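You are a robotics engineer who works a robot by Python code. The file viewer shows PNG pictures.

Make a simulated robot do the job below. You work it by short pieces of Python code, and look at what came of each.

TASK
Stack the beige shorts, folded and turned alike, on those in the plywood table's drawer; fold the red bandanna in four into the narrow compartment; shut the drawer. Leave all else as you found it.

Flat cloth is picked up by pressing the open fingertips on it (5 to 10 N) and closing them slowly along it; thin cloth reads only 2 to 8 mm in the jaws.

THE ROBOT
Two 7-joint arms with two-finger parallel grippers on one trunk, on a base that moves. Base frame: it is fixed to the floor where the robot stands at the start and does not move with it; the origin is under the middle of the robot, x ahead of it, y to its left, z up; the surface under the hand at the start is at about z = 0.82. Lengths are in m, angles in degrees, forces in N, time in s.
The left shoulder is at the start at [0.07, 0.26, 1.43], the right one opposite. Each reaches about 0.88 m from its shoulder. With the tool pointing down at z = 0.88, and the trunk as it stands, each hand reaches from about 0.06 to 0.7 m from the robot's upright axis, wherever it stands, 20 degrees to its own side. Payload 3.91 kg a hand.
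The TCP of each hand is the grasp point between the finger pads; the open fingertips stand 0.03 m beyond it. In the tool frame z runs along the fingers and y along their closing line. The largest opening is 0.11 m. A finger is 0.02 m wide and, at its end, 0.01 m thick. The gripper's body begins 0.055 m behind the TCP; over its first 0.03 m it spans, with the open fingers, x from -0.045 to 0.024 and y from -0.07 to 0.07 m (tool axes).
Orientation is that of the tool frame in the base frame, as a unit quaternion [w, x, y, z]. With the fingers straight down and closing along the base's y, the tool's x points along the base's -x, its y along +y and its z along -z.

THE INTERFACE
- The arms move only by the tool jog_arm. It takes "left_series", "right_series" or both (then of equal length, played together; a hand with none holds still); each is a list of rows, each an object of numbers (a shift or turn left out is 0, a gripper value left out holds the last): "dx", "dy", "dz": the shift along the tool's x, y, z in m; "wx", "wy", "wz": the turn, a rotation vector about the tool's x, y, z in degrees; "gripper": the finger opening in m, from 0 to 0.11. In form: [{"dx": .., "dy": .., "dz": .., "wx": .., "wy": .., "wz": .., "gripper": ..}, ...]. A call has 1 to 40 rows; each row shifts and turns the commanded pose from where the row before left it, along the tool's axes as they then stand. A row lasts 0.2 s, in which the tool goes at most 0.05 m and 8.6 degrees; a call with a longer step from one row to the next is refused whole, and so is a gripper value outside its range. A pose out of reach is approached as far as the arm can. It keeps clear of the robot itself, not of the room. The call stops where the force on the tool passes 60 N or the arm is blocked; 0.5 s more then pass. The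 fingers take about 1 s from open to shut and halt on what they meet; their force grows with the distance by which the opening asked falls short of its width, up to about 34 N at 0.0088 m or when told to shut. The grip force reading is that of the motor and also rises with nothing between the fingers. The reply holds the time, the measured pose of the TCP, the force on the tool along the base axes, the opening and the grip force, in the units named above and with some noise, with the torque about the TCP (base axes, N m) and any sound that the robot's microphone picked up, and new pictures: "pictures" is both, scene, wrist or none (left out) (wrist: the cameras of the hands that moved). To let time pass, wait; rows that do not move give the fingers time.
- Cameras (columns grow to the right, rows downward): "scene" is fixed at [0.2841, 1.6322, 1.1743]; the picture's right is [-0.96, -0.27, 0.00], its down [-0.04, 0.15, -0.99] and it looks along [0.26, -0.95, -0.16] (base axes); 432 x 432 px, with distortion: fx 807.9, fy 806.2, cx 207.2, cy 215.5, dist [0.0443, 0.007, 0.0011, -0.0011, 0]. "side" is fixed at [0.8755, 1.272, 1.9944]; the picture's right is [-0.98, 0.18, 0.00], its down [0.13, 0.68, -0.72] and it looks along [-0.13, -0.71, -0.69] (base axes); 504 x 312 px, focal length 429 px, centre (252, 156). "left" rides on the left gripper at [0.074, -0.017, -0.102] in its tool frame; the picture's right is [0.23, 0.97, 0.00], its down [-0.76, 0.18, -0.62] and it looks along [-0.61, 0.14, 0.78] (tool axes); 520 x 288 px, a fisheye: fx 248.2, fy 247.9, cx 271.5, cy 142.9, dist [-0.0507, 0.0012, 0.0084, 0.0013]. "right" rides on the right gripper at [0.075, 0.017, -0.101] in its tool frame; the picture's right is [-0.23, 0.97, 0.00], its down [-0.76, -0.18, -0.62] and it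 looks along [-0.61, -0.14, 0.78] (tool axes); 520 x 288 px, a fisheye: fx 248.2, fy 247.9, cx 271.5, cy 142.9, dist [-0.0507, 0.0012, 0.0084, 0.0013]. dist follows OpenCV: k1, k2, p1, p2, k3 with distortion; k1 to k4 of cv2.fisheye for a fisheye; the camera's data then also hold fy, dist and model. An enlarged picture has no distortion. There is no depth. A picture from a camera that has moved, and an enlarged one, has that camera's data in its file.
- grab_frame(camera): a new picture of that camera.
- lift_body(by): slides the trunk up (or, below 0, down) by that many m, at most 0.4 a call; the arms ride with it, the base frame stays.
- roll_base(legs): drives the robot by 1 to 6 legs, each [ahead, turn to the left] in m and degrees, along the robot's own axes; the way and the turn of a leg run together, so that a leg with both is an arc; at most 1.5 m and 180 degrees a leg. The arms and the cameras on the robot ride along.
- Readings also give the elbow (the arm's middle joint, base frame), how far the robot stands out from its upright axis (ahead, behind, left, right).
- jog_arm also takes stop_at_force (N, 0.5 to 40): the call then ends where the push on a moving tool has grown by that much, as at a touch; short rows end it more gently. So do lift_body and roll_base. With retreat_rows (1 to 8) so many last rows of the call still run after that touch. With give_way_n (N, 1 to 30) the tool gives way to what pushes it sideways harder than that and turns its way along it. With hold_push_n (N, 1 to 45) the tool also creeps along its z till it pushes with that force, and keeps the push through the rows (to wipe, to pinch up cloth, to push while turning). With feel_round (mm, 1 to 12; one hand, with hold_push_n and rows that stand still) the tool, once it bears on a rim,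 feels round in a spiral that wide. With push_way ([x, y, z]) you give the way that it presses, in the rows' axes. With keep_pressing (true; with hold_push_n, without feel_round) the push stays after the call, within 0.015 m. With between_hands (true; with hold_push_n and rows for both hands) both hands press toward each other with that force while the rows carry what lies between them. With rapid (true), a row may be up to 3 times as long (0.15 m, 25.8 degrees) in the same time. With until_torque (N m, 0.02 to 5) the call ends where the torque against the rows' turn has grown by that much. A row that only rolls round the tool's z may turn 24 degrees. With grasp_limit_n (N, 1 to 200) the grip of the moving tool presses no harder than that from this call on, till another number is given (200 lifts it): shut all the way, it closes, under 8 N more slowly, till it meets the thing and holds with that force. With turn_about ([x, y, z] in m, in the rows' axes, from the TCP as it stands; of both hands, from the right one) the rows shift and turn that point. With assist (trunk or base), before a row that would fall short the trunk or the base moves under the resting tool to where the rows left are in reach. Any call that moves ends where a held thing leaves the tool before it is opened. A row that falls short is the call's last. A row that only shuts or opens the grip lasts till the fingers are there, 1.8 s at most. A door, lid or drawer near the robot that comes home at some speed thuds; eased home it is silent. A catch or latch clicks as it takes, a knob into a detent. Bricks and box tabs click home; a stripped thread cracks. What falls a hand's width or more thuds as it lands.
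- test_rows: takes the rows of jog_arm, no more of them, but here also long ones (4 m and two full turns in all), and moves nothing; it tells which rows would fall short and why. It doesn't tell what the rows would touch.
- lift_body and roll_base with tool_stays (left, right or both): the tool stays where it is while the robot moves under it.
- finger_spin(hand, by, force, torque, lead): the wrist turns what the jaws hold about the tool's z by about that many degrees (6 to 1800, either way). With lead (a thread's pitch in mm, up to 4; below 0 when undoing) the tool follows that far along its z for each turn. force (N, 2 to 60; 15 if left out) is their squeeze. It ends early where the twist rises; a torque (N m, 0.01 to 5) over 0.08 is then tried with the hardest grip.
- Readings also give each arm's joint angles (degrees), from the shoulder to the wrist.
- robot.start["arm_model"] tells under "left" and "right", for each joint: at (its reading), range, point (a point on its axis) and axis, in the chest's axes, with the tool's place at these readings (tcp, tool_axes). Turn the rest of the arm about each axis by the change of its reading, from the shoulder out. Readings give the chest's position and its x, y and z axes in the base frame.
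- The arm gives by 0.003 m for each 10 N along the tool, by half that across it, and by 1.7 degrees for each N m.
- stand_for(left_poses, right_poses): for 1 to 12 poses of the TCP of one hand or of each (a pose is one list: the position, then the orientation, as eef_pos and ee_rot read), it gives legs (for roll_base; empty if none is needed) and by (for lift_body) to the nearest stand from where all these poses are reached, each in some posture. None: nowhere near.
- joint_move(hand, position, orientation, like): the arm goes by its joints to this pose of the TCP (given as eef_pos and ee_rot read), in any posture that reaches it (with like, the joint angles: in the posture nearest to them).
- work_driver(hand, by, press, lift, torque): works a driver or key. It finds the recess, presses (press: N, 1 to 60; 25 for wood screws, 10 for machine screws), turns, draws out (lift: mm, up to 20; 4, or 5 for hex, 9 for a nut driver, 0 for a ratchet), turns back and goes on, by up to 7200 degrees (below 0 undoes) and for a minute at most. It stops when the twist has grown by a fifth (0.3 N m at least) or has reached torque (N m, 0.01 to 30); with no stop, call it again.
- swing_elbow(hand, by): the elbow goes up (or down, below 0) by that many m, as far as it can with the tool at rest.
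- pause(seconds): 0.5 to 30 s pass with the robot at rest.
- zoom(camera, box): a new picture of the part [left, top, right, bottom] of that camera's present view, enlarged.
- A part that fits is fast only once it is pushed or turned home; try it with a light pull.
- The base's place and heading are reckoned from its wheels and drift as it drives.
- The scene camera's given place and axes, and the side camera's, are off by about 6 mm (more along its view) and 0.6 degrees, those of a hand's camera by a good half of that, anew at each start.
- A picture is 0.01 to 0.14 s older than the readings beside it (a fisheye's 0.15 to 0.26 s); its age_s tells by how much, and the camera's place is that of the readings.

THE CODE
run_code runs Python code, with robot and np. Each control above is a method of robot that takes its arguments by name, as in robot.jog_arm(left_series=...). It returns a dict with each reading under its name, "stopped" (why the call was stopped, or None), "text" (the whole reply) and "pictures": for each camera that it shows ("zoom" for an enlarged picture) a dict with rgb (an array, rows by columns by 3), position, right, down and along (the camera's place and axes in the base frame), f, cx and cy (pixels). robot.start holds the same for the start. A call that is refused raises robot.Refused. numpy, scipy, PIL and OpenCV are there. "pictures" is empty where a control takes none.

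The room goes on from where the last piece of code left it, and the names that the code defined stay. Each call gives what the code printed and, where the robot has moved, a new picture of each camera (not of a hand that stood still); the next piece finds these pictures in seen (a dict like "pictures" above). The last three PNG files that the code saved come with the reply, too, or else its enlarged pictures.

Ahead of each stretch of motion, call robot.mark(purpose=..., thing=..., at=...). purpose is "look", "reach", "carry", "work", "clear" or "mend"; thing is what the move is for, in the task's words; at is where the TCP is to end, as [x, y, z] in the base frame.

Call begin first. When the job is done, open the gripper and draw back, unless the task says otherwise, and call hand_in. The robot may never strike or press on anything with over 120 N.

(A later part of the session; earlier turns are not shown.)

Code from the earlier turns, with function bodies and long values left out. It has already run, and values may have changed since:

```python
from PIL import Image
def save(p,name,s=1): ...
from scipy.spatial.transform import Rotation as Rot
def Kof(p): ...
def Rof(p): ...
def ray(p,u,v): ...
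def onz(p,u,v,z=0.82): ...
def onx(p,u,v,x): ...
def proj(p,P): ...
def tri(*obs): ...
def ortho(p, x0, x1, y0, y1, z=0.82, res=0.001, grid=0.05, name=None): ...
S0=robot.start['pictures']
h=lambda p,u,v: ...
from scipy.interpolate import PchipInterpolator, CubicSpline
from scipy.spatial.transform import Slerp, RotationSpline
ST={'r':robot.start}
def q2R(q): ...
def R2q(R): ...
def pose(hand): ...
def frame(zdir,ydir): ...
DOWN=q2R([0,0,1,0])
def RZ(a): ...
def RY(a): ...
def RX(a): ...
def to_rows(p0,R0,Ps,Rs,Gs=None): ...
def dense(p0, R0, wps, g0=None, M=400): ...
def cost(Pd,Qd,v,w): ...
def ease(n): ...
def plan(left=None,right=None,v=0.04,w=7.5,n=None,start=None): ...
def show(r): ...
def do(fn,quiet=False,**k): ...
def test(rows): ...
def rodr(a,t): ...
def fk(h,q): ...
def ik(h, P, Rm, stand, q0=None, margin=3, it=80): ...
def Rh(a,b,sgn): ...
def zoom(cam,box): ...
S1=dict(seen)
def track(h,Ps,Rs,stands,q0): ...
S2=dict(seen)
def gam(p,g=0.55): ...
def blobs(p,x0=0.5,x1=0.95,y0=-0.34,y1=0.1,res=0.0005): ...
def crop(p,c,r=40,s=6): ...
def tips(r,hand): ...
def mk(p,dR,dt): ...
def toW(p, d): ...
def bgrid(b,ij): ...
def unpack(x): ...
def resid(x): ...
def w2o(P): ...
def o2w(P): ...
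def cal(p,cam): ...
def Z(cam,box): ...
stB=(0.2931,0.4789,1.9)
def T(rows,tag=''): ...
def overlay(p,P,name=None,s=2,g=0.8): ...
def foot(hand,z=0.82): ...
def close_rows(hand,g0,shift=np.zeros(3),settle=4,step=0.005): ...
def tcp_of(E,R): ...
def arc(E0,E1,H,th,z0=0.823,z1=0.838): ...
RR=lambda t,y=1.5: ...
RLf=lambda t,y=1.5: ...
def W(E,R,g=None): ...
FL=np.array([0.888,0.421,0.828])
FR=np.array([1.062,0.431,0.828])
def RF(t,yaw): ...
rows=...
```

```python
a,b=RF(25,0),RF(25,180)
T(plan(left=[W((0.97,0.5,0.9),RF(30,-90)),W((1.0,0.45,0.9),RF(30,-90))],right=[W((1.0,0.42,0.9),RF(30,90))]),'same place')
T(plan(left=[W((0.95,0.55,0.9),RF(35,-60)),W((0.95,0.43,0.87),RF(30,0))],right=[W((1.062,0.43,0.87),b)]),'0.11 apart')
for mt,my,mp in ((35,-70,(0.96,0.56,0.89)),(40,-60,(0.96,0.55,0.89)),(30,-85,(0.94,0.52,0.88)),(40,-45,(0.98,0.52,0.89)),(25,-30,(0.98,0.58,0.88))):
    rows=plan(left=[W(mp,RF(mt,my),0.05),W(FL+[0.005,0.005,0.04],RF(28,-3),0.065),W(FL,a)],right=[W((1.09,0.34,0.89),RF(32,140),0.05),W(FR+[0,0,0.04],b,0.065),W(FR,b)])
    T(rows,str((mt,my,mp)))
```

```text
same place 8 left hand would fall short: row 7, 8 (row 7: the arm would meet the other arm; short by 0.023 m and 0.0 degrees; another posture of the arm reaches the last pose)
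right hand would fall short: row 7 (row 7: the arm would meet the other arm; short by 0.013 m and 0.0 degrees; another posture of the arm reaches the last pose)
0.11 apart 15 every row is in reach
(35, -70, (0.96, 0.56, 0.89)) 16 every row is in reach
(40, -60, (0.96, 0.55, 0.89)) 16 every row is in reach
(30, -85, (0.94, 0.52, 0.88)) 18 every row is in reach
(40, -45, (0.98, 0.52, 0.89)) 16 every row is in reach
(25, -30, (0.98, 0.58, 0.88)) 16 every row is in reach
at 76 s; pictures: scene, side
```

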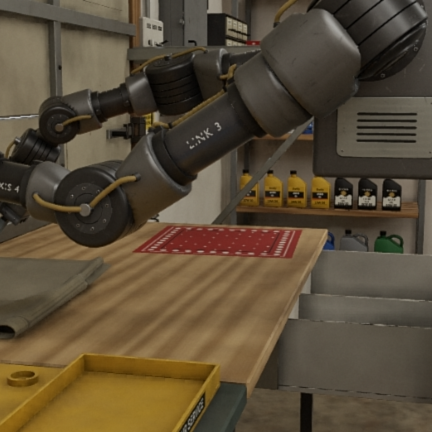

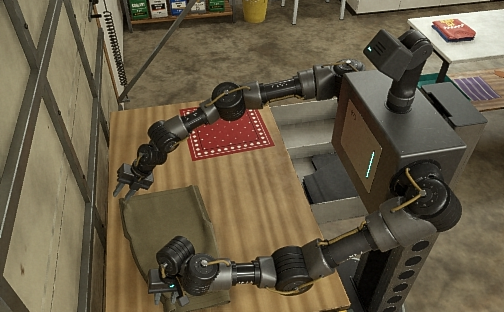

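```python
FL=np.array([0.886,0.421,0.827]); FR=np.array([1.058,0.431,0.827])
best=None
for tl,tr in ((12,21),(15,22),(18,23),(22,24),(25,25)):
    a,b=RF(tl,0),RF(tr,180)
    wl=[W((0.97,0.57,0.89),RF(30,-50),0.05),W(FL+[0.008,0.012,0.05],RF(tl+6,-3),0.066),W(FL+[0,0,0.03],a,0.066)]
    wr=[W((1.095,0.34,0.89),RF(32,140),0.05),W(FR+[0.002,-0.005,0.048],b,0.066),W(FR+[0,0,0.03],b,0.066)]
    if T(plan(left=wl+[W(FL-[0,0,0.003],a)],right=wr+[W(FR-[0,0,0.003],b)]),str((tl,tr))) and best is None: best=(tl,tr,wl,wr,a,b)
if best:
    tl,tr,wl,wr,RA,RB=best; rows=plan(left=wl,right=wr,v=0.035)
    q,e,an,J=ik('left',tcp_of(FL,RA),RA,stB+(1.24,),ST['r']['left_joint angles']); print(q.round(0),J[3])
    if T(rows):
        robot.mark(purpose='reach',thing='beige shorts',at=list(tcp_of(FL,RA)))
        r=do('jog_arm',**rows)
        s1=Z('side',[100,160,320,312]); ortho(s1,0.7,1.25,0.1,0.78,z=0.83,res=0.0007,name='a.png')
```

```text
(12, 21) 16 left hand would fall short: row 13, 14, 15 (row 13: the arm would meet the robot's body; short by 0.013 m and 5.0 degrees; another posture of the arm reaches the last pose)
right hand would fall short: row 15 (row 15: the arm would meet the other arm; short by 0.023 m and 0.0 degrees; another posture of the arm reaches the last pose)
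(15, 22) 16 left hand would fall short: row 14, 15 (row 14: the arm would meet the robot's body; short by 0.021 m and 6.0 degrees; another posture of the arm reaches the last pose)
(18, 23) 16 left hand would fall short: row 14, 15 (row 14: the arm would meet the robot's body; short by 0.012 m and 4.0 degrees; another posture of the arm reaches the last pose)
(22, 24) 16 left hand would fall short: row 15 (row 15: the arm would meet the robot's body; short by 0.019 m and 1.0 degrees; another posture of the arm reaches the last pose)
(25, 25) 16 every row is in reach
[ 37. -13. -49.  74.   6. -92.  46.] [0.591  0.6425 0.9602]
 15 every row is in reach
t 79.8 stopped None | base [0.293, 0.4789, 1.8] chest z 1.239
  left [0.8734, 0.4202, 0.8851] [0.218, -0.029, 0.975, 0.005] F [0.0, -0.1, -0.4] gap 0.0668 gf 0.1 elb [0.598, 0.641, 0.967] q [38.2, -13.4, -48.4, 77.5, 7.0, -96.4, 44.1]
  right [1.0449, 0.4301, 0.8831] [-0.005, 0.976, 0.028, 0.218] F [-0.3, 0.2, 0.2] gap 0.0648 gf 0.0 elb [0.739, 0.309, 1.2] q [87.0, -7.6, -128.5, 36.0, -46.9, 7.6, -34.9]
  > left joints allow a turn about the tool's z of: [70.0, -80.0]
  > right joints allow a turn about the tool's z of: [300.0, -150.0]
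at 80 s; pictures: scene, right, left, side, a.png
```

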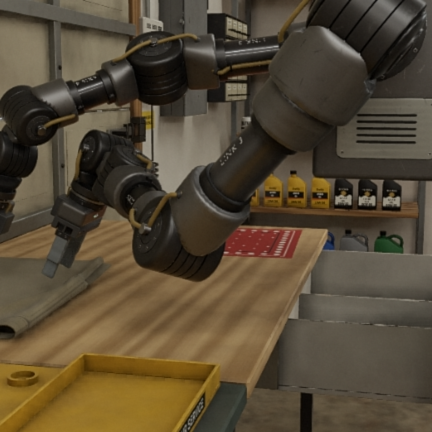

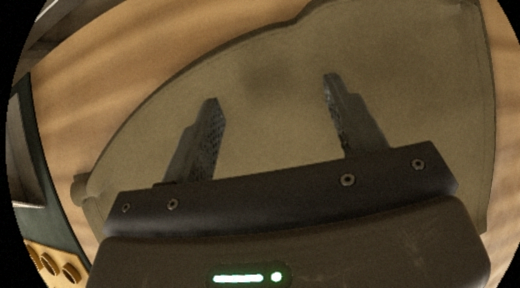

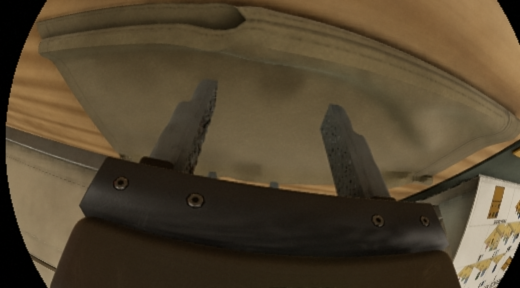

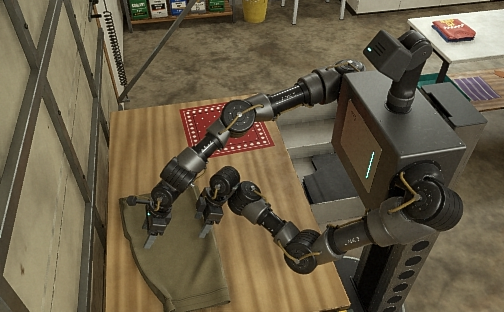

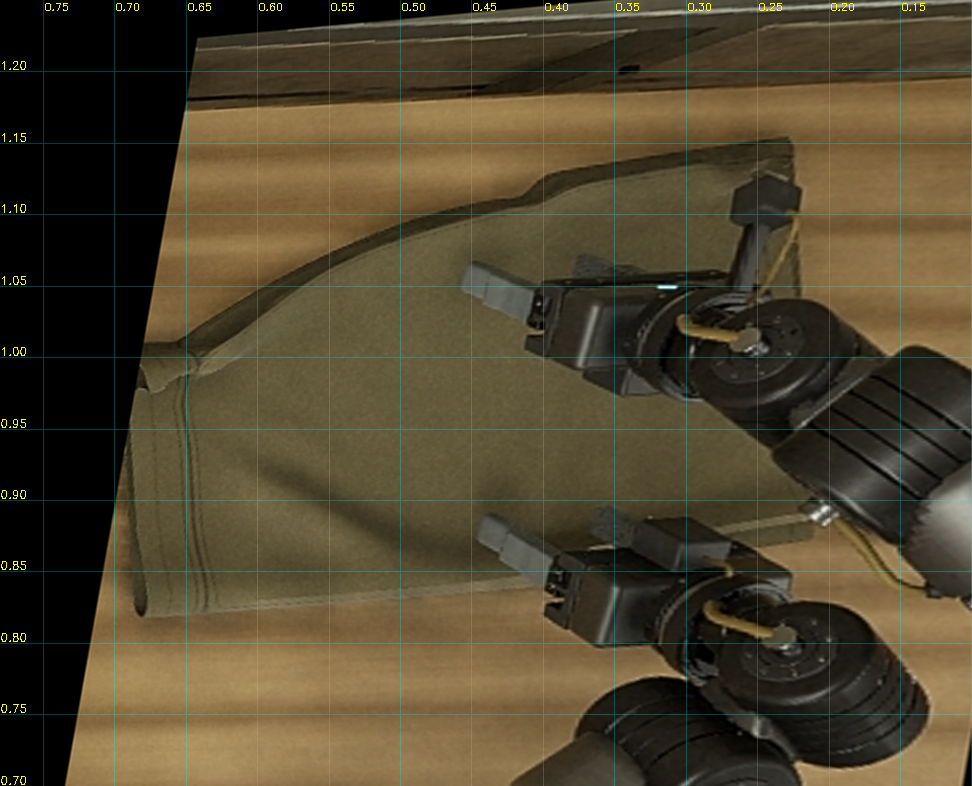

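```python
HS=0.086
def pk(c,psi,t,tr=None):
    d=RZ(psi).apply([1,0,0]); a=RZ(psi)*RY(-t)*DOWN; b=RZ(psi)*RY(-(t if tr is None else tr))*RZ(180)*DOWN
    return (tcp_of(np.array(c)-HS*d,a),a),(tcp_of(np.array(c)+HS*d,b),b)
def cur(): r=ST['r']; return tuple(r['robot x, y, heading'])+(r['chest position'][2],)
def emu(pz,stand):
    c=cur(); P,R=pz[0],pz[1]; Rr=RZ(c[2]-stand[2])
    return Rr.apply(np.array(P)-[stand[0],stand[1],stand[3]])+[c[0],c[1],c[3]],Rr*R
def chain(seq,tag=''):
    # seq: list of ((left pose,right pose),stand)
    rows={}
    for i,hd in enumerate(('left','right')):
        L=[emu(s[0][i],s[1]) for s in seq]; p0,R0=pose(hd)
        rows[hd+'_series']=to_rows(p0,R0,[l[0] for l in L],[l[1] for l in L])
    return T(rows,tag)
c0=(FL+FR)/2; now=cur(); up=now[:3]+(1.43,)
def rel2w(p,s): return RZ(s[2]).apply([p[0],p[1],0])+[s[0],s[1],p[2]]
for S in ((-0.12,0.466,-33),(-0.05,0.468,-38),(-0.2,0.464,-28),(-0.15,0.35,-20)):
  for cz in (1.43,1.33):
    cS=np.array([0.43,0.155,1.07]); relc=RZ(-S[2]).apply(cS-[S[0],S[1],0]); cW=rel2w(relc,now); psW=-87.8-S[2]+now[2]
    seq=[(pk(c0-[0,0,0.004],3.3,25),now),(pk(c0+[0,0,0.22],3.3,25),up),(pk(c0+[-0.01,0,0.25],0,25),up)]
    for f in (0.25,0.5,0.75,1.0): seq.append((pk((c0+[0,0,0.25])*(1-f)+cW*f,3.3*(1-f)+psW*f,25-13*f),up))
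    for x,z,t in ((0.43,1.0,10),(0.43,0.93,10),(0.37,0.87,10),(0.31,0.81,8),(0.25,0.76,8),(0.205,0.72,8)):
        seq.append((pk([x,0.155,z],-87.8,t),S+(1.43 if z>0.95 else cz,)))
    chain(seq,str((S,cz,relc.round(2))))
```

```text
((-0.12, 0.466, -33), 1.43, array([0.63, 0.04, 1.07])) 13 left hand would fall short: row 5, 6, 7, 8, 9, 10 (row 5: the arm would meet the robot's body; short by 0.025 m and 7.0 degrees; another posture of the arm reaches the last pose)
right hand would fall short: row 9 (row 9: the arm is stretched; short by 0.024 m and 0.0 degrees; another posture of the arm reaches the last pose)
((-0.12, 0.466, -33), 1.33, array([0.63, 0.04, 1.07])) 13 left hand would fall short: row 5, 6, 7, 8 (row 5: the arm would meet the robot's body; short by 0.025 m and 7.0 degrees; another posture of the arm reaches the last pose)
((-0.05, 0.468, -38), 1.43, array([0.57, 0.05, 1.07])) 13 left hand would fall short: row 5, 6, 7, 8, 9 (row 5: the arm would meet the robot's body; short by 0.026 m and 6.0 degrees; another posture of the arm reaches the last pose)
right hand would fall short: row 8 (row 8: the arm would meet the other arm; short by 0.022 m and 1.0 degrees; another posture of the arm reaches the last pose)
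((-0.05, 0.468, -38), 1.33, array([0.57, 0.05, 1.07])) 13 left hand would fall short: row 5, 6, 7, 8, 9, 10 (row 5: the arm would meet the robot's body; short by 0.026 m and 6.0 degrees; another posture of the arm reaches the last pose)
right hand would fall short: row 8 (row 8: the arm would meet the other arm; short by 0.022 m and 1.0 degrees; another posture of the arm reaches the last pose)
((-0.2, 0.464, -28), 1.43, array([0.7 , 0.02, 1.07])) 13 left hand would fall short: row 5, 6, 7, 8, 9, 10, 11 (row 5: the arm would meet the robot's body; short by 0.024 m and 8.0 degrees; another posture of the arm reaches the last pose)
right hand would fall short: row 6, 7, 8, 9, 10, 11, 12 (row 6: the arm is stretched; short by 0.006 m and 12.0 degrees; another posture of the arm reaches the last pose)
((-0.2, 0.464, -28), 1.33, array([0.7 , 0.02, 1.07])) 13 left hand would fall short: row 5, 6, 7, 8, 9, 10, 11, 12, 13 (row 5: the arm would meet the robot's body; short by 0.024 m and 8.0 degrees; another posture of the arm reaches the last pose)
right hand would fall short: row 6, 7, 8, 9, 10 (row 6: the arm is stretched; short by 0.006 m and 12.0 degrees; another posture of the arm reaches the last pose)
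((-0.15, 0.35, -20), 1.43, array([0.61, 0.02, 1.07])) 13 left hand would fall short: row 5, 6, 7, 8 (row 5: the arm would meet the robot's body; short by 0.038 m and 14.0 degrees; another posture of the arm reaches the last pose)
((-0.15, 0.35, -20), 1.33, array([0.61, 0.02, 1.07])) 13 left hand would fall short: row 5, 6, 7, 8 (row 5: the arm would meet the robot's body; short by 0.038 m and 14.0 degrees; another posture of the arm reaches the last pose)
at 80 s; pictures: scene, side
```

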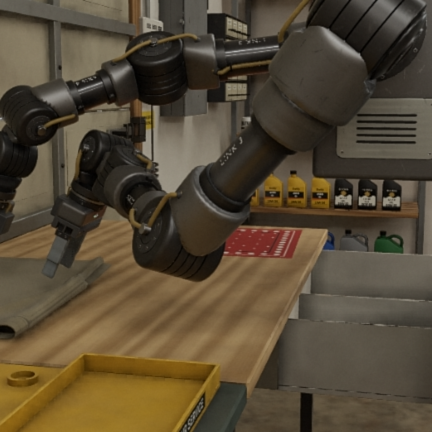

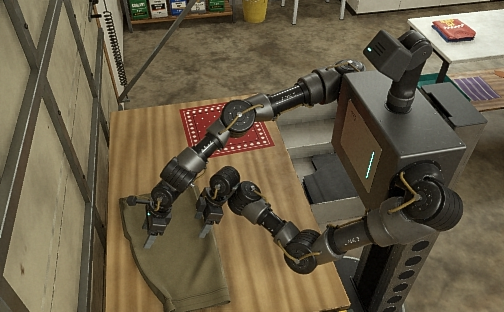

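```python
def pk2(c,psi,tl,ll,tr,lr):
    d=RZ(psi).apply([1,0,0]); y=RZ(psi).apply([0,1,0])
    zl=RZ(ll).apply([np.sin(np.radians(tl)),0,-np.cos(np.radians(tl))]); zr=RZ(lr).apply([np.sin(np.radians(tr)),0,-np.cos(np.radians(tr))])
    def fr(z,dd):
        yy=np.cross(dd,z); yy/=np.linalg.norm(yy); return frame(z,yy)
    a=fr(zl,d); b=fr(zr,-d)
    return (tcp_of(np.array(c)-HS*d,a),a),(tcp_of(np.array(c)+HS*d,b),b)
print((pk2(c0,3.3,25,3.3,25,3.3)[0][1].inv()*RA).magnitude(),(pk2(c0,3.3,25,3.3,25,3.3)[1][1].inv()*RB).magnitude())
for S in ((-0.10,0.466,-33),(-0.05,0.468,-40),(-0.15,0.35,-20),(-0.2,0.17,2)):
  for cz in (1.43,1.35):
    cS=np.array([0.43,0.155,1.07]); relc=RZ(-S[2]).apply(cS-[S[0],S[1],0]); cW=rel2w(relc,now); psW=-87.8-S[2]+now[2]
    seq=[(pk(c0-[0,0,0.004],3.3,25),now),(pk(c0+[0,0,0.22],3.3,25),up),(pk2(c0+[-0.01,0,0.25],0,27,3,27,3),up)]
    for f in (0.25,0.5,0.75,1.0): seq.append((pk2((c0+[0,0,0.25])*(1-f)+cW*f,3.3*(1-f)+psW*f,28,3,28,3),up))
    for x,z,t in ((0.43,1.0,26),(0.43,0.93,22),(0.37,0.87,17),(0.31,0.81,10),(0.25,0.76,5),(0.205,0.72,0)):
        seq.append((pk2([x,0.155,z],-87.8,t,S[2]*0.7,t,S[2]*0.5),S+(1.43 if z>0.95 else cz,)))
    chain(seq,str((S,cz,relc.round(2))))
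s_=cal(seen['side'],'side')
for z in (0.0,0.45,0.75): print(z,onz(s_,470,108,z),onz(s_,503,108,z),onz(s_,470,80,z))
```

```text
5.602380650205277e-17 1.1668223120582125e-16
((-0.1, 0.466, -33), 1.43, array([0.61, 0.03, 1.07])) 13 left hand would fall short: row 6, 7, 8, 13 (row 6: the arm would meet the robot's body; short by 0.027 m and 9.0 degrees; another posture of the arm reaches the last pose)
((-0.1, 0.466, -33), 1.35, array([0.61, 0.03, 1.07])) 13 left hand would fall short: row 6, 7, 8, 9, 10 (row 6: the arm would meet the robot's body; short by 0.027 m and 9.0 degrees; another posture of the arm reaches the last pose)
((-0.05, 0.468, -40), 1.43, array([0.57, 0.07, 1.07])) 13 left hand would fall short: row 6, 7, 8 (row 6: the arm would meet the robot's body; short by 0.041 m and 10.0 degrees; another posture of the arm reaches the last pose)
right hand would fall short: row 8 (row 8: the arm would meet the other arm; short by 0.062 m and 7.0 degrees; another posture of the arm reaches the last pose)
((-0.05, 0.468, -40), 1.35, array([0.57, 0.07, 1.07])) 13 left hand would fall short: row 6, 7, 8 (row 6: the arm would meet the robot's body; short by 0.041 m and 10.0 degrees; another posture of the arm reaches the last pose)
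right hand would fall short: row 8 (row 8: the arm would meet the other arm; short by 0.062 m and 7.0 degrees; another posture of the arm reaches the last pose)
((-0.15, 0.35, -20), 1.43, array([0.61, 0.02, 1.07])) 13 left hand would fall short: row 6, 7, 8 (row 6: the arm would meet the robot's body; short by 0.028 m and 12.0 degrees; another posture of the arm reaches the last pose)
((-0.15, 0.35, -20), 1.35, array([0.61, 0.02, 1.07])) 13 left hand would fall short: row 6, 7, 8, 9, 10, 11, 12, 13 (row 6: the arm would meet the robot's body; short by 0.028 m and 12.0 degrees; another posture of the arm reaches the last pose)
((-0.2, 0.17, 2), 1.43, array([ 0.63, -0.04,  1.07])) 13 every row is in reach
((-0.2, 0.17, 2), 1.35, array([ 0.63, -0.04,  1.07])) 13 every row is in reach
0.0 [-1.247  -0.9914  0.    ] [-1.4973 -0.9485  0.    ] [-1.4521 -1.3408  0.    ]
0.45 [-0.7692 -0.4778  0.45  ] [-0.9631 -0.4446  0.45  ] [-0.9281 -0.7485  0.45  ]
0.75 [-0.4508 -0.1354  0.75  ] [-0.607  -0.1086  0.75  ] [-0.5788 -0.3536  0.75  ]
at 80 s; pictures: scene, side
```

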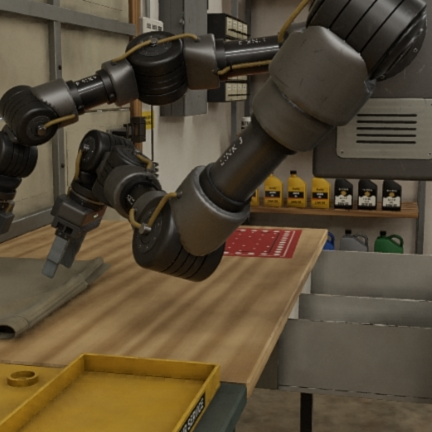

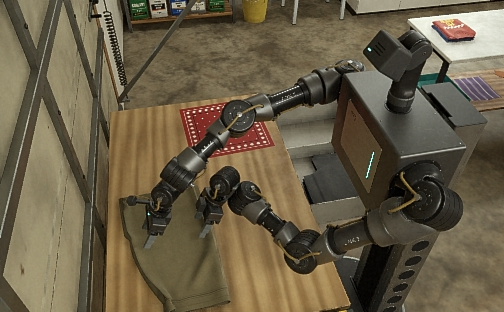

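```python
robot.mark(purpose='reach',thing='beige shorts',at=list(tcp_of(FL,RA)))
zt=RA.apply([0,0,1])
rows=plan(left=[W(FL+[0.002,0,0]-zt*0.012,RA)],right=[W(FR-zt*0.012,RB)],v=0.012)
if T(rows):
    r=do('jog_arm',quiet=True,**rows)
    r=do('jog_arm',hold_push_n=8,left_series=close_rows('left',0.066,settle=5),right_series=close_rows('right',0.066,settle=5))
    save(gam(Z('right',[170,0,370,180]),.8),'a.png',1.6); save(gam(Z('left',[150,0,390,180]),.8),'b.png',1.6); save(gam(Z('scene',[0,230,130,350]),.8),'c.png',2)
```

```text
2 every row is in reach
t 91.8 stopped None | base [0.293, 0.4789, 1.8] chest z 1.239
  left [0.8759, 0.4202, 0.8551] [0.217, -0.028, 0.976, 0.007] F [1.5, 0.1, 9.7] gap 0.0076 gf 14.8 elb [0.593, 0.64, 0.963] q [37.2, -13.4, -49.0, 72.9, 7.3, -91.5, 44.4]
  right [1.0458, 0.4308, 0.8569] [-0.006, 0.976, 0.027, 0.218] F [-1.1, -0.2, 8.6] gap 0.0088 gf 27.2 elb [0.729, 0.328, 1.17] q [82.3, -10.6, -131.1, 27.0, -44.9, 10.9, -37.0]
  > left joints allow a turn about the tool's z of: [220.0, -20.0]
  > right joints allow a turn about the tool's z of: [230.0, -150.0]
at 92 s; pictures: scene, right, left, side, a.png, b.png, c.png
```

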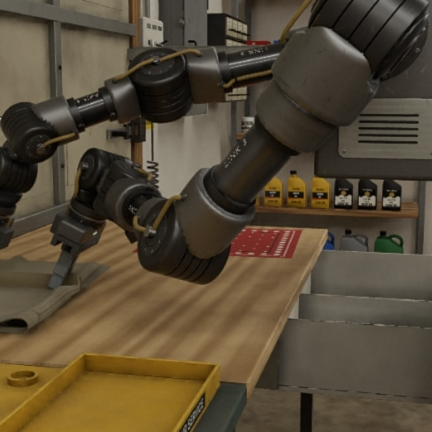

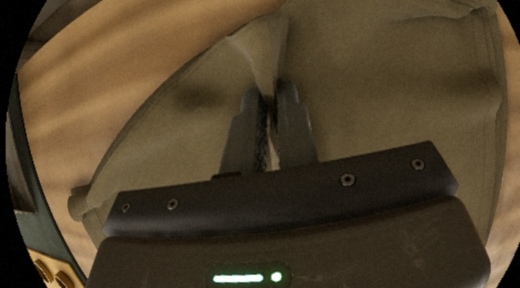

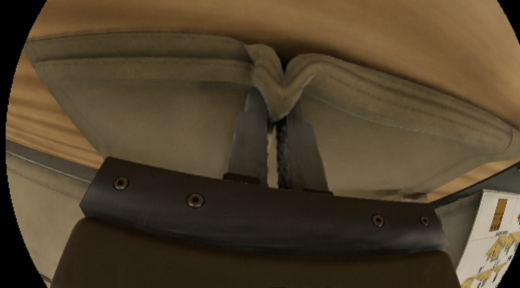

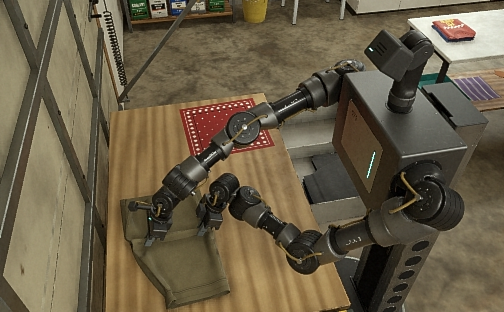

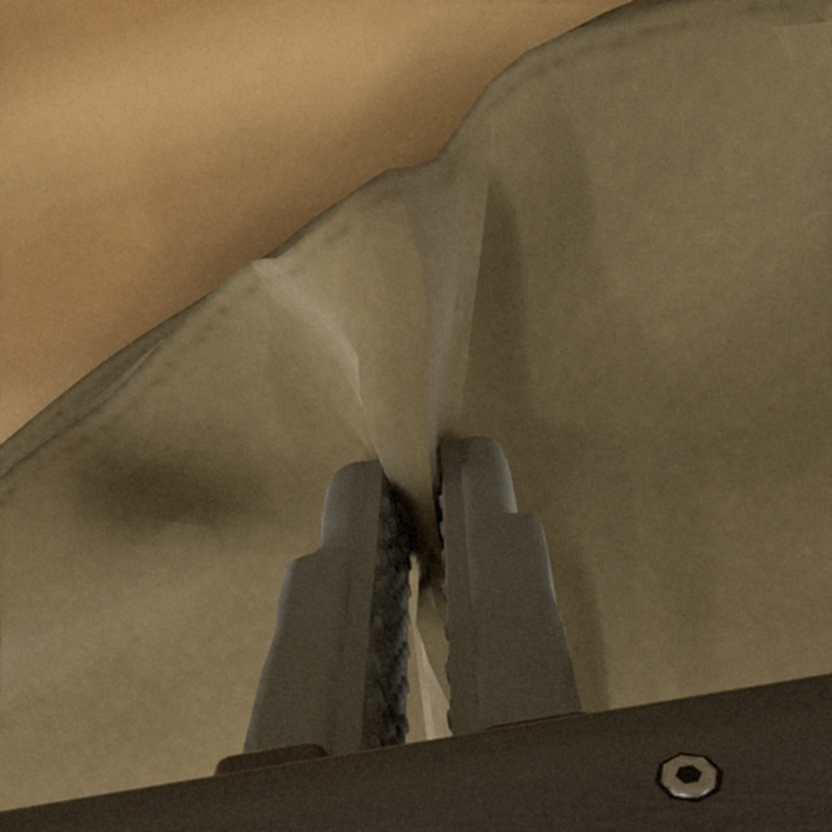

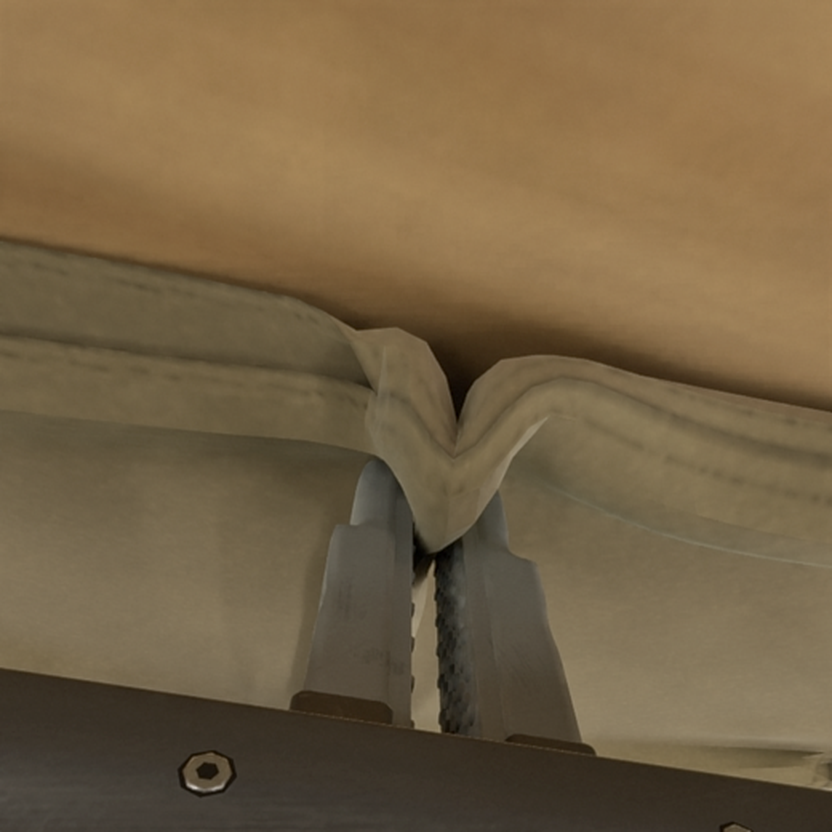

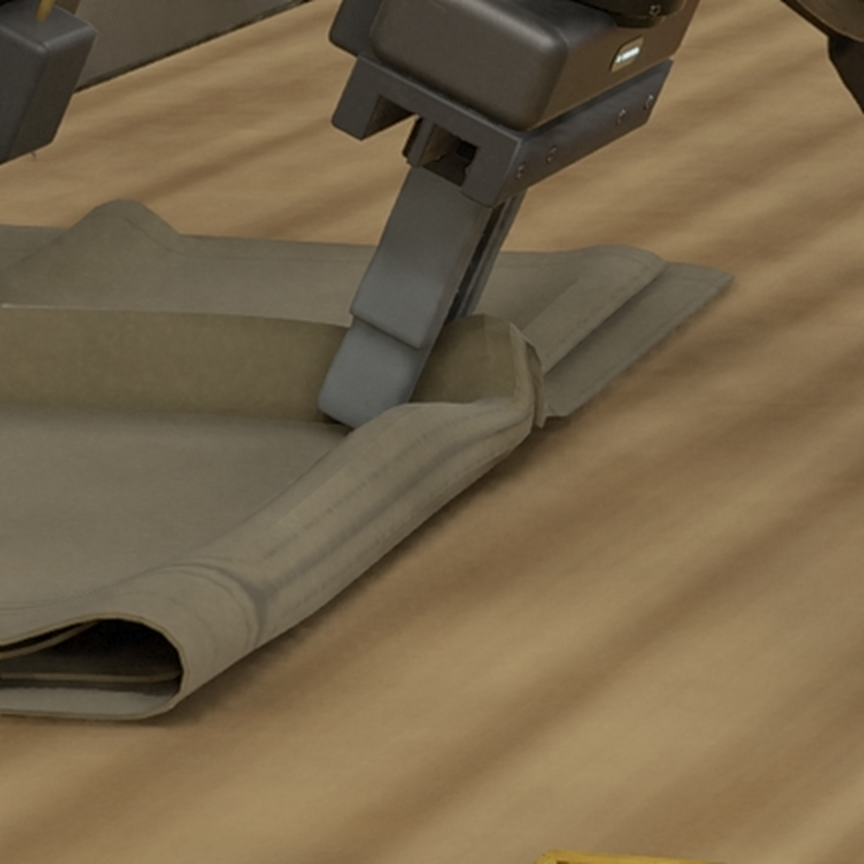

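```python
robot.mark(purpose='carry',thing='beige shorts',at=list(pose('left')[0]+[0,0,0.19]))
r=do('lift_body',by=0.19)
save(Z('side',[100,120,300,312]),'a.png',2); save(Z('scene',[0,130,200,340]),'b.png',2); save(gam(Z('side',[400,10,504,130]),0.8),'c.png',2)
```

```text
t 94.8 stopped None | base [0.293, 0.4789, 1.8] chest z 1.4274
  left [0.8776, 0.4211, 1.039] [0.213, -0.028, 0.977, 0.009] F [1.6, 0.1, -1.4] gap 0.0074 gf 14.3 elb [0.592, 0.641, 1.151] q [37.1, -13.4, -48.6, 72.6, 5.9, -91.5, 45.3]
  right [1.0468, 0.4307, 1.041] [-0.007, 0.976, 0.027, 0.214] F [-1.2, 0.2, -0.8] gap 0.0084 gf 26.0 elb [0.729, 0.328, 1.357] q [82.1, -10.8, -131.6, 26.7, -44.7, 11.5, -36.7]
at 95 s; pictures: scene, right, left, side, a.png, b.png, c.png
```

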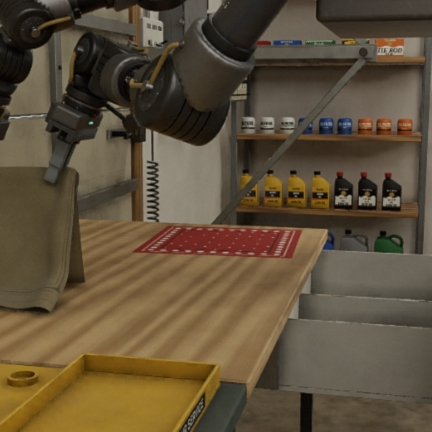

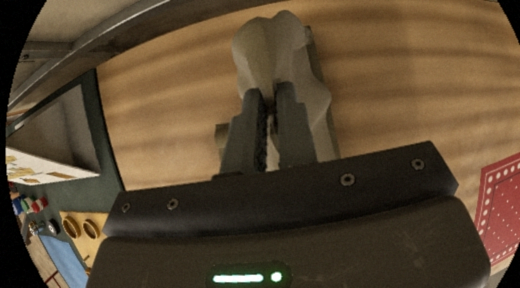

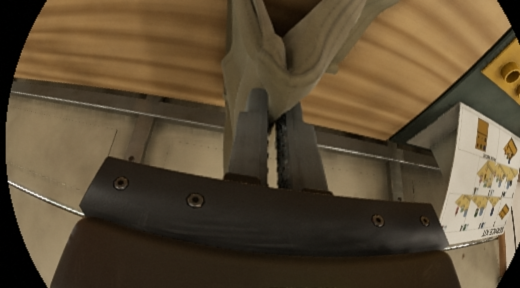

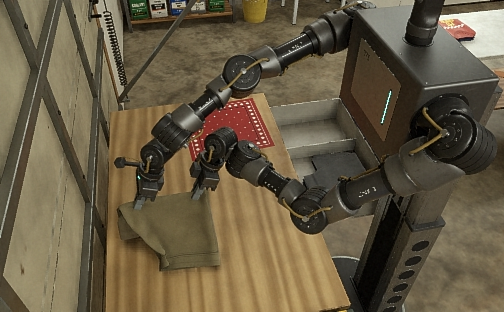

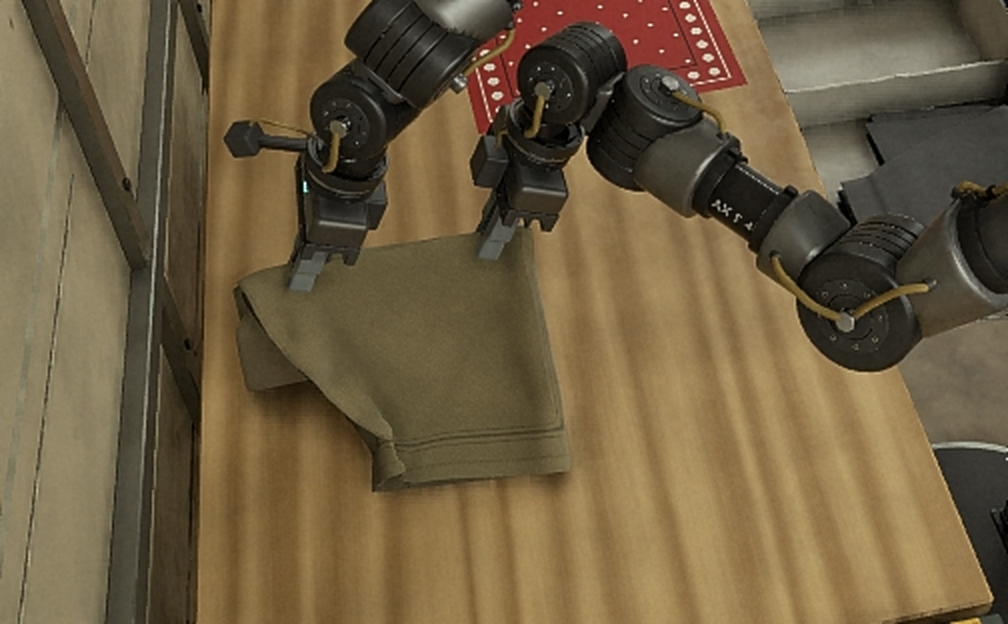

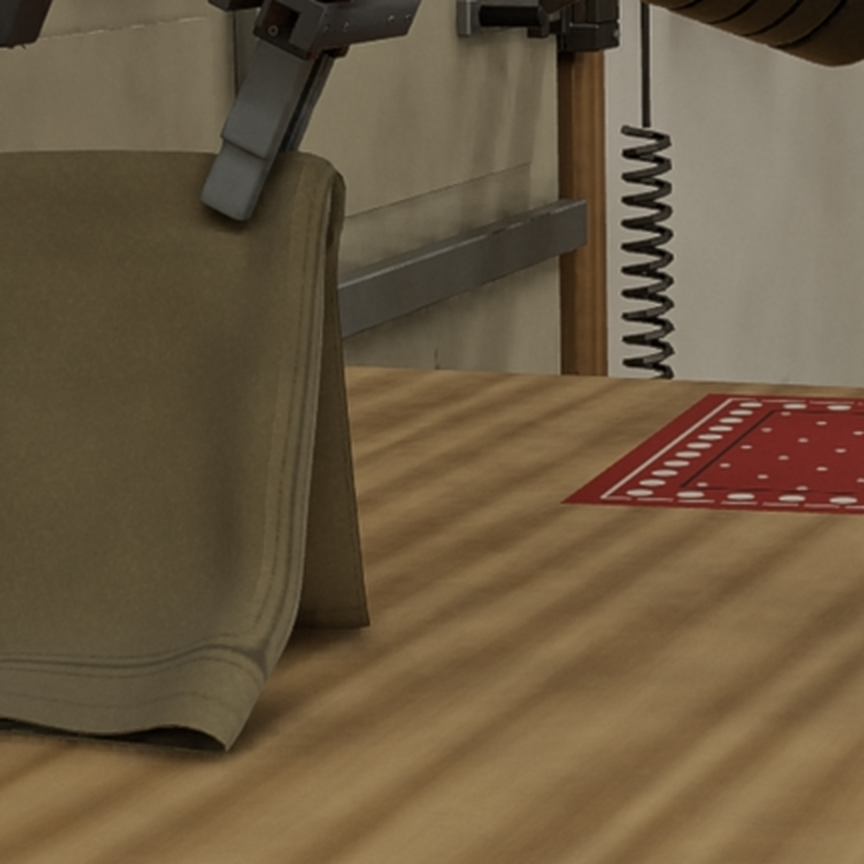

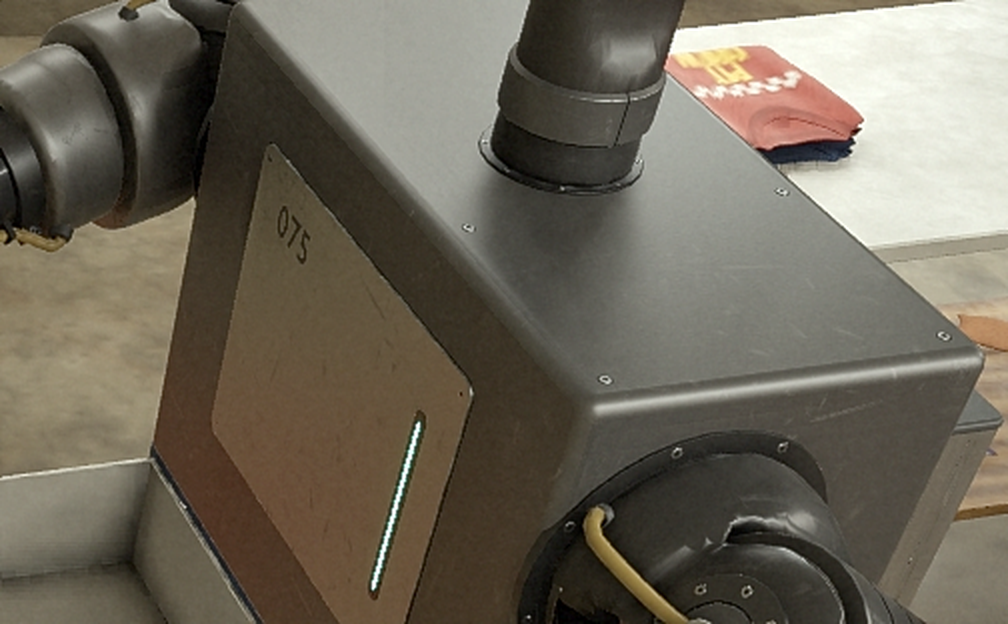

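```python
now=cur(); El=pose('left')[0]+pose('left')[1].apply([0,0,0.03]); Er=pose('right')[0]+pose('right')[1].apply([0,0,0.03])
c1_=(El+Er)/2; HS=np.linalg.norm(El-Er)/2; print(c1_,HS)
cW=rel2w([0.62,-0.03,1.085],now); psW=-90+now[2]
ct=np.array([c1_[0]-0.004,c1_[1],1.082])
seq=[pk2(ct,2,26,3,26,3)]+[pk2(ct*(1-f)+cW*f,3.3*(1-f)+psW*f,28,3,28,3) for f in np.linspace(0.125,1,8)]
rows=plan(left=[s[0] for s in seq],right=[s[1] for s in seq],v=0.022,w=5)
def sep(rows):
    out={}
    for hd in ('left','right'):
        p,R=pose(hd); L=[]
        for rw_ in rows[hd+'_series']:
            p=p+R.apply([rw_.get('dx',0),rw_.get('dy',0),rw_.get('dz',0)]); R=R*Rot.from_rotvec([rw_.get('wx',0),rw_.get('wy',0),rw_.get('wz',0)],degrees=True); L.append(p+R.apply([0,0,0.03]))
        out[hd]=np.array(L)
    d=out['left']-out['right']; return np.linalg.norm(d,axis=1),d[:,2]
def plan2(seq,v=0.03,w=6,grip=None):
    # both hands in step along common waypoints
    seq=[(pose('left'),pose('right'))]+list(seq); t=[0]
    for a,b in zip(seq[:-1],seq[1:]): t.append(t[-1]+max(max(np.linalg.norm(a[i][0]-b[i][0])/v,(a[i][1].inv()*b[i][1]).magnitude()*57.3/w) for i in (0,1))+1e-4)
    t=np.array(t); n=int(np.ceil(t[-1]))
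    while np.diff(np.r_[0,ease(n)]).max()*t[-1]>1.0001: n+=1
    s=np.clip(ease(n)*t[-1],0,t[-1]); out={}
    for i,hd in enumerate(('left','right')):
        Ps=PchipInterpolator(t,np.array([q[i][0] for q in seq]))(s); Rs=Slerp(t,Rot.concatenate([q[i][1] for q in seq]))(s)
        Gs=None if grip is None else np.interp(s,t,[ST['r'][hd+'_finger_gap']]+list(grip))
        out[hd+'_series']=to_rows(seq[0][i][0],seq[0][i][1],Ps,Rs,Gs)
    return out
rows=plan2(seq,v=0.022,w=5); print(sep(rows))
im=np.hstack([np.array(Image.fromarray(gam(S_['side'],0.7)['rgb'][0:170,340:504]).resize((492,510),Image.LANCZOS)) for S_ in (S0,S1,S2)]); Image.fromarray(im).save('c.png')
if T(rows):
    robot.mark(purpose='carry',thing='beige shorts',at=list(seq[-1][0][0]))
    r=do('jog_arm',**rows)
    save(Z('side',[100,120,300,312]),'a.png',2); save(Z('scene',[0,100,220,320]),'b.png',2)
```

```text
[0.9747 0.4267 1.0127] 0.08477334406583659
(array([0.1697, 0.1698, 0.1697, 0.1695, 0.1694, 0.1696, 0.1695, 0.1697,
       0.1694, 0.1692, 0.1695, 0.1697, 0.1696, 0.1696, 0.1696, 0.1696,
       0.1697, 0.1695, 0.1693, 0.1695, 0.1697, 0.1696, 0.1696]), array([-0.0016, -0.0007, -0.0002, -0.    , -0.    , -0.    , -0.    ,
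       -0.    , -0.    , -0.    , -0.    , -0.    , -0.    ,  0.    ,
        0.    ,  0.    ,  0.    ,  0.    ,  0.    ,  0.    ,  0.    ,
       -0.    , -0.    ]))
 23 left hand would fall short: row 14, 15, 16, 17, 18, 19, 20, 21, 22 (row 14: the arm would meet the robot's body; short by 0.007 m and 4.0 degrees; another posture of the arm reaches the last pose)
at 95 s; pictures: scene, side, c.png
```

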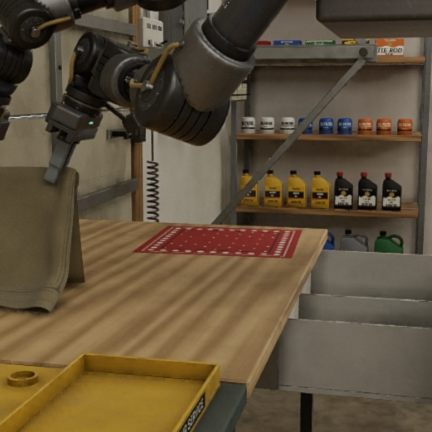

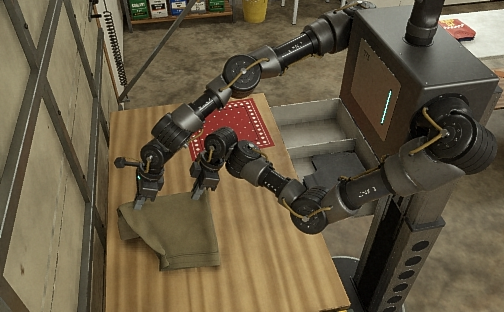

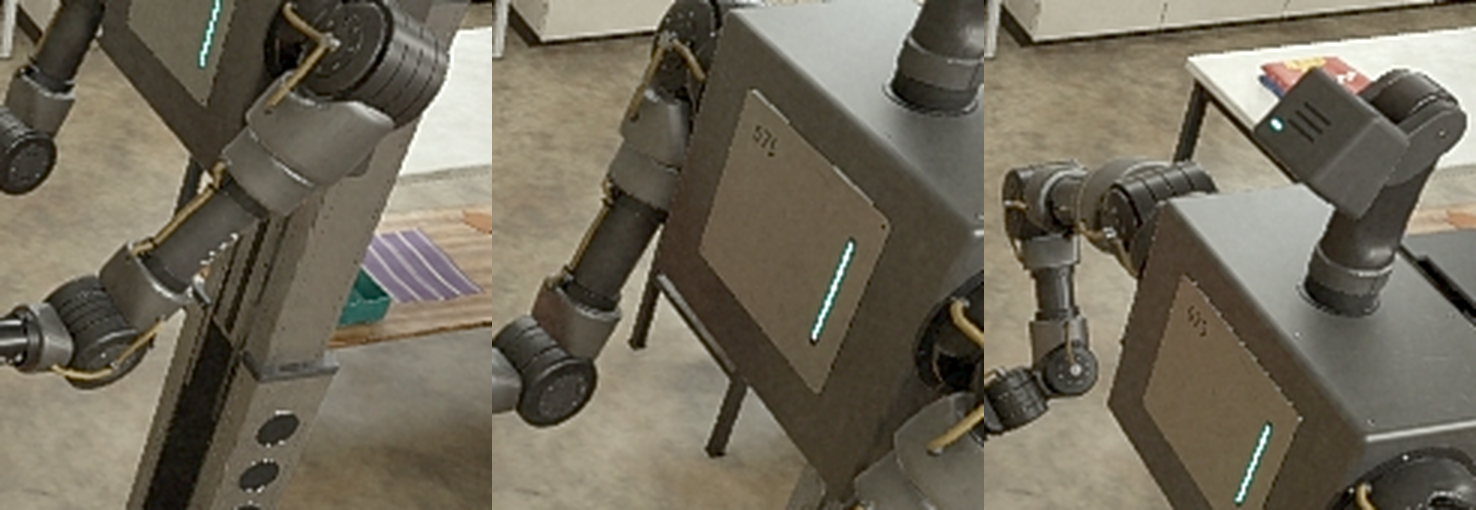

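```python
print(onz(cal(S1['side'],'side'),414,152,0))
found=None
for tl,ll,rx,ry in ((28,15,0.62,-0.03),(35,10,0.63,-0.03),(35,20,0.63,-0.01),(42,10,0.65,-0.01),(42,20,0.65,0.0),(35,3,0.66,0.0)):
    cW=rel2w([rx,ry,1.085],now)
    seq=[pk2(ct,2,26,3,26,3)]+[pk2(ct*(1-f)+cW*f,3.3*(1-f)+psW*f,26+(tl-26)*f,3+(ll-3)*f,26+(tl-26)*f,3) for f in np.linspace(0.125,1,8)]
    rows=plan2(seq,v=0.022,w=5)
    if T(rows,str((tl,ll,rx,ry))) and found is None: found=(tl,ll,rx,ry,seq)
```

```text
[-0.6042 -0.6051  0.    ]
(28, 15, 0.62, -0.03) 23 left hand would fall short: row 13, 14, 15, 16, 17, 18, 19, 20, 21, 22 (row 13: the arm would meet the robot's body; short by 0.003 m and 2.0 degrees; another posture of the arm reaches the last pose)
(35, 10, 0.63, -0.03) 23 left hand would fall short: row 16, 17, 18, 19, 20, 21, 22 (row 16: the arm would meet the robot's body; short by 0.008 m and 5.0 degrees; another posture of the arm reaches the last pose)
(35, 20, 0.63, -0.01) 23 left hand would fall short: row 14, 15, 16, 17, 18, 19, 20, 21, 22 (row 14: the arm would meet the robot's body; short by 0.004 m and 2.0 degrees; another posture of the arm reaches the last pose)
(42, 10, 0.65, -0.01) 23 every row is in reach
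(42, 20, 0.65, 0.0) 24 every row is in reach
(35, 3, 0.66, 0.0) 23 every row is in reach
at 95 s; pictures: scene, side
```

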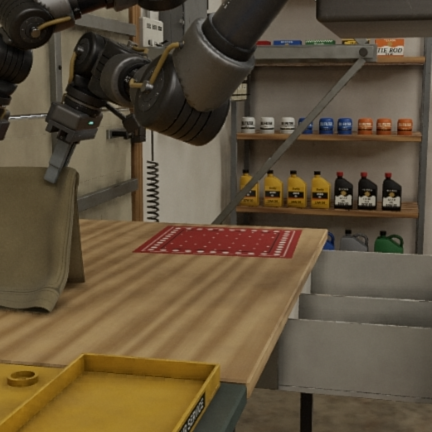

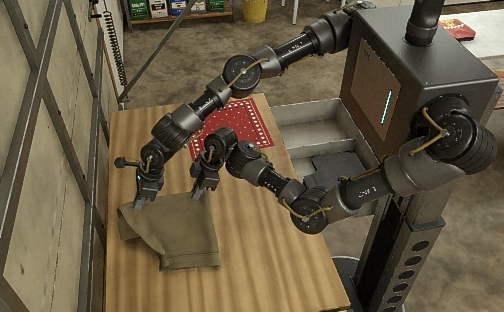

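```python
tl,ll,rx,ry=35,3,0.66,0.0
cW=rel2w([rx,ry,1.085],now)
seq=[pk2(ct,2,26,3,26,3)]+[pk2(ct*(1-f)+cW*f,3.3*(1-f)+psW*f,26+(tl-26)*f,3+(ll-3)*f,26+(tl-26)*f,3) for f in np.linspace(0.125,1,8)]
rows=plan2(seq,v=0.022,w=5)
if T(rows):
    robot.mark(purpose='carry',thing='beige shorts',at=list(seq[-1][0][0]))
    r=do('jog_arm',**rows)
    save(Z('side',[100,120,300,312]),'a.png',2); save(Z('scene',[0,100,220,320]),'b.png',2)
    for S in ((-0.23,0.13,2.2),(-0.23,0.17,0)):
      for cz in (1.427,1.35):
        seq=[]
        for x,z,t in ((0.425,1.0,33),(0.425,0.93,30),(0.37,0.87,24),(0.31,0.81,16),(0.25,0.76,8),(0.205,0.72,0)):
            seq.append((pk2([x,0.165,z],-87.8,t,2,t,2),S+(1.427 if z>0.95 else cz,)))
        T(plan2([(emu(s[0][0],s[1]),emu(s[0][1],s[1])) for s in seq],v=0.025),str((S,cz)))
```

```text
23 every row is in reach
t 100.5 stopped None | base [0.293, 0.4789, 1.8] chest z 1.4275
  left [0.9325, 0.5827, 1.1099] [0.206, 0.664, 0.685, 0.218] F [-0.4, -2.6, -1.0] gap 0.007 gf 12.8 elb [0.598, 0.729, 1.137] q [35.7, -1.5, -23.4, 90.6, -34.7, -92.4, -32.2]
  right [0.938, 0.4141, 1.1101] [-0.219, 0.688, -0.661, 0.204] F [-0.1, 3.1, -1.7] gap 0.0052 gf 34.1 elb [0.744, 0.174, 1.376] q [82.5, 14.0, -95.6, 86.4, -68.4, -39.4, 66.4]
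  > left joints allow a turn about the tool's z of: [180.0, -300.0]
  > right joints allow a turn about the tool's z of: [120.0, -260.0]
((-0.23, 0.13, 2.2), 1.427) 20 every row is in reach
((-0.23, 0.13, 2.2), 1.35) 17 every row is in reach
((-0.23, 0.17, 0), 1.427) 20 every row is in reach
((-0.23, 0.17, 0), 1.35) 17 every row is in reach
at 102 s; pictures: scene, right, left, side, a.png, b.png
```

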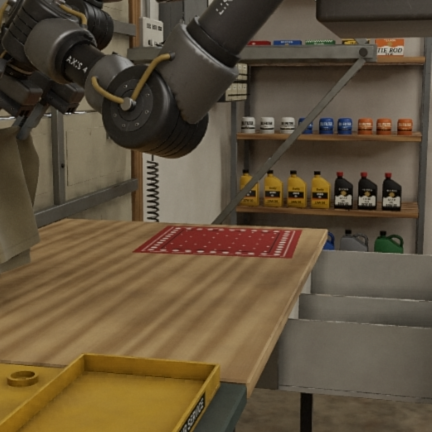

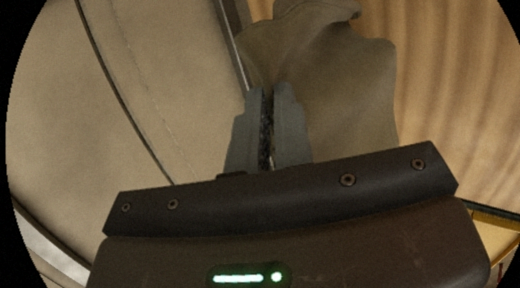

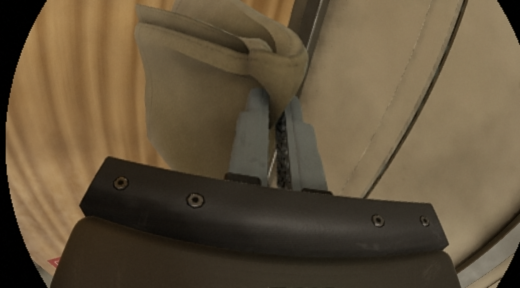

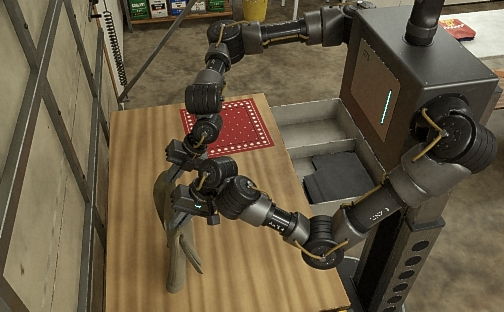

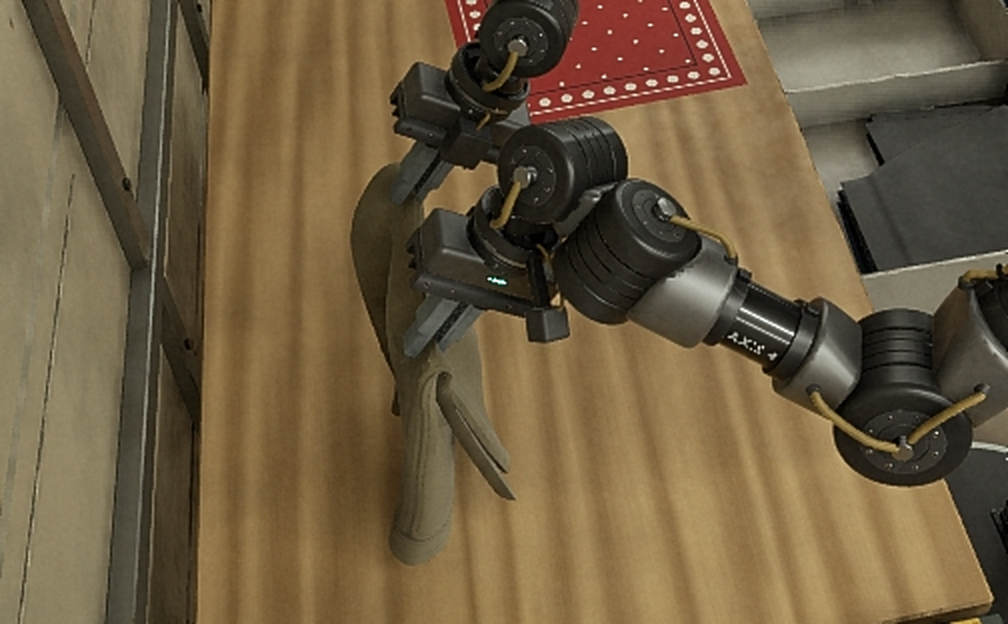

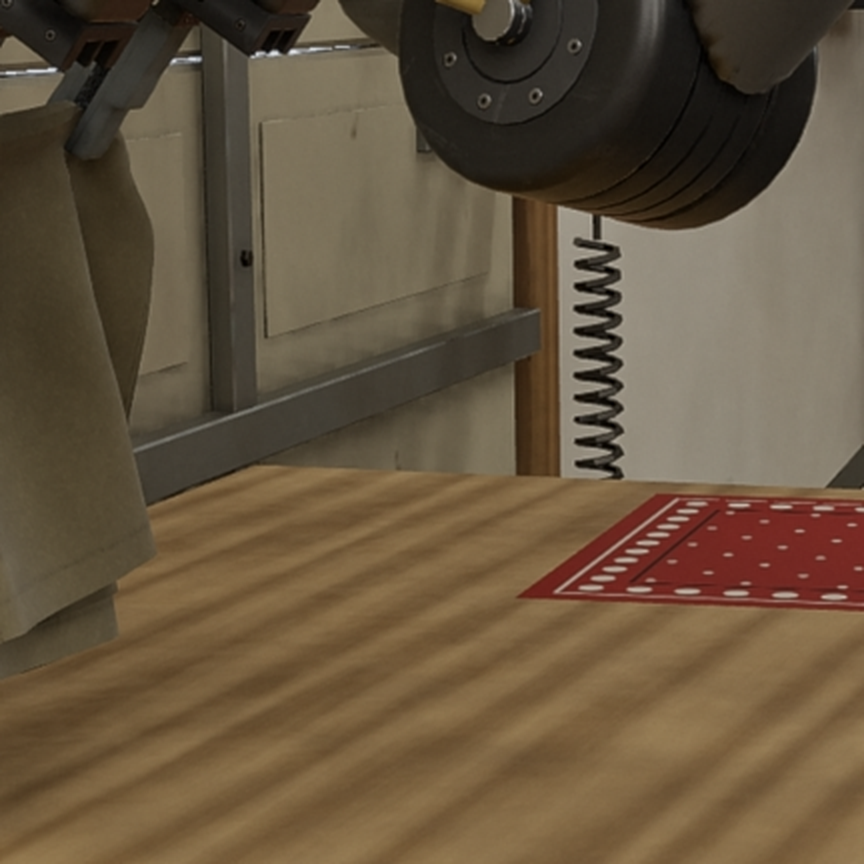

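```python
save(gam(Z('right',[190,0,430,170]),.7),'a.png',2); save(gam(Z('left',[110,0,350,170]),.7),'b.png',2); save(gam(Z('side',[140,150,230,300]),.7),'c.png',2.5)
```

```text
at 102 s; pictures: a.png, b.png, c.png
```

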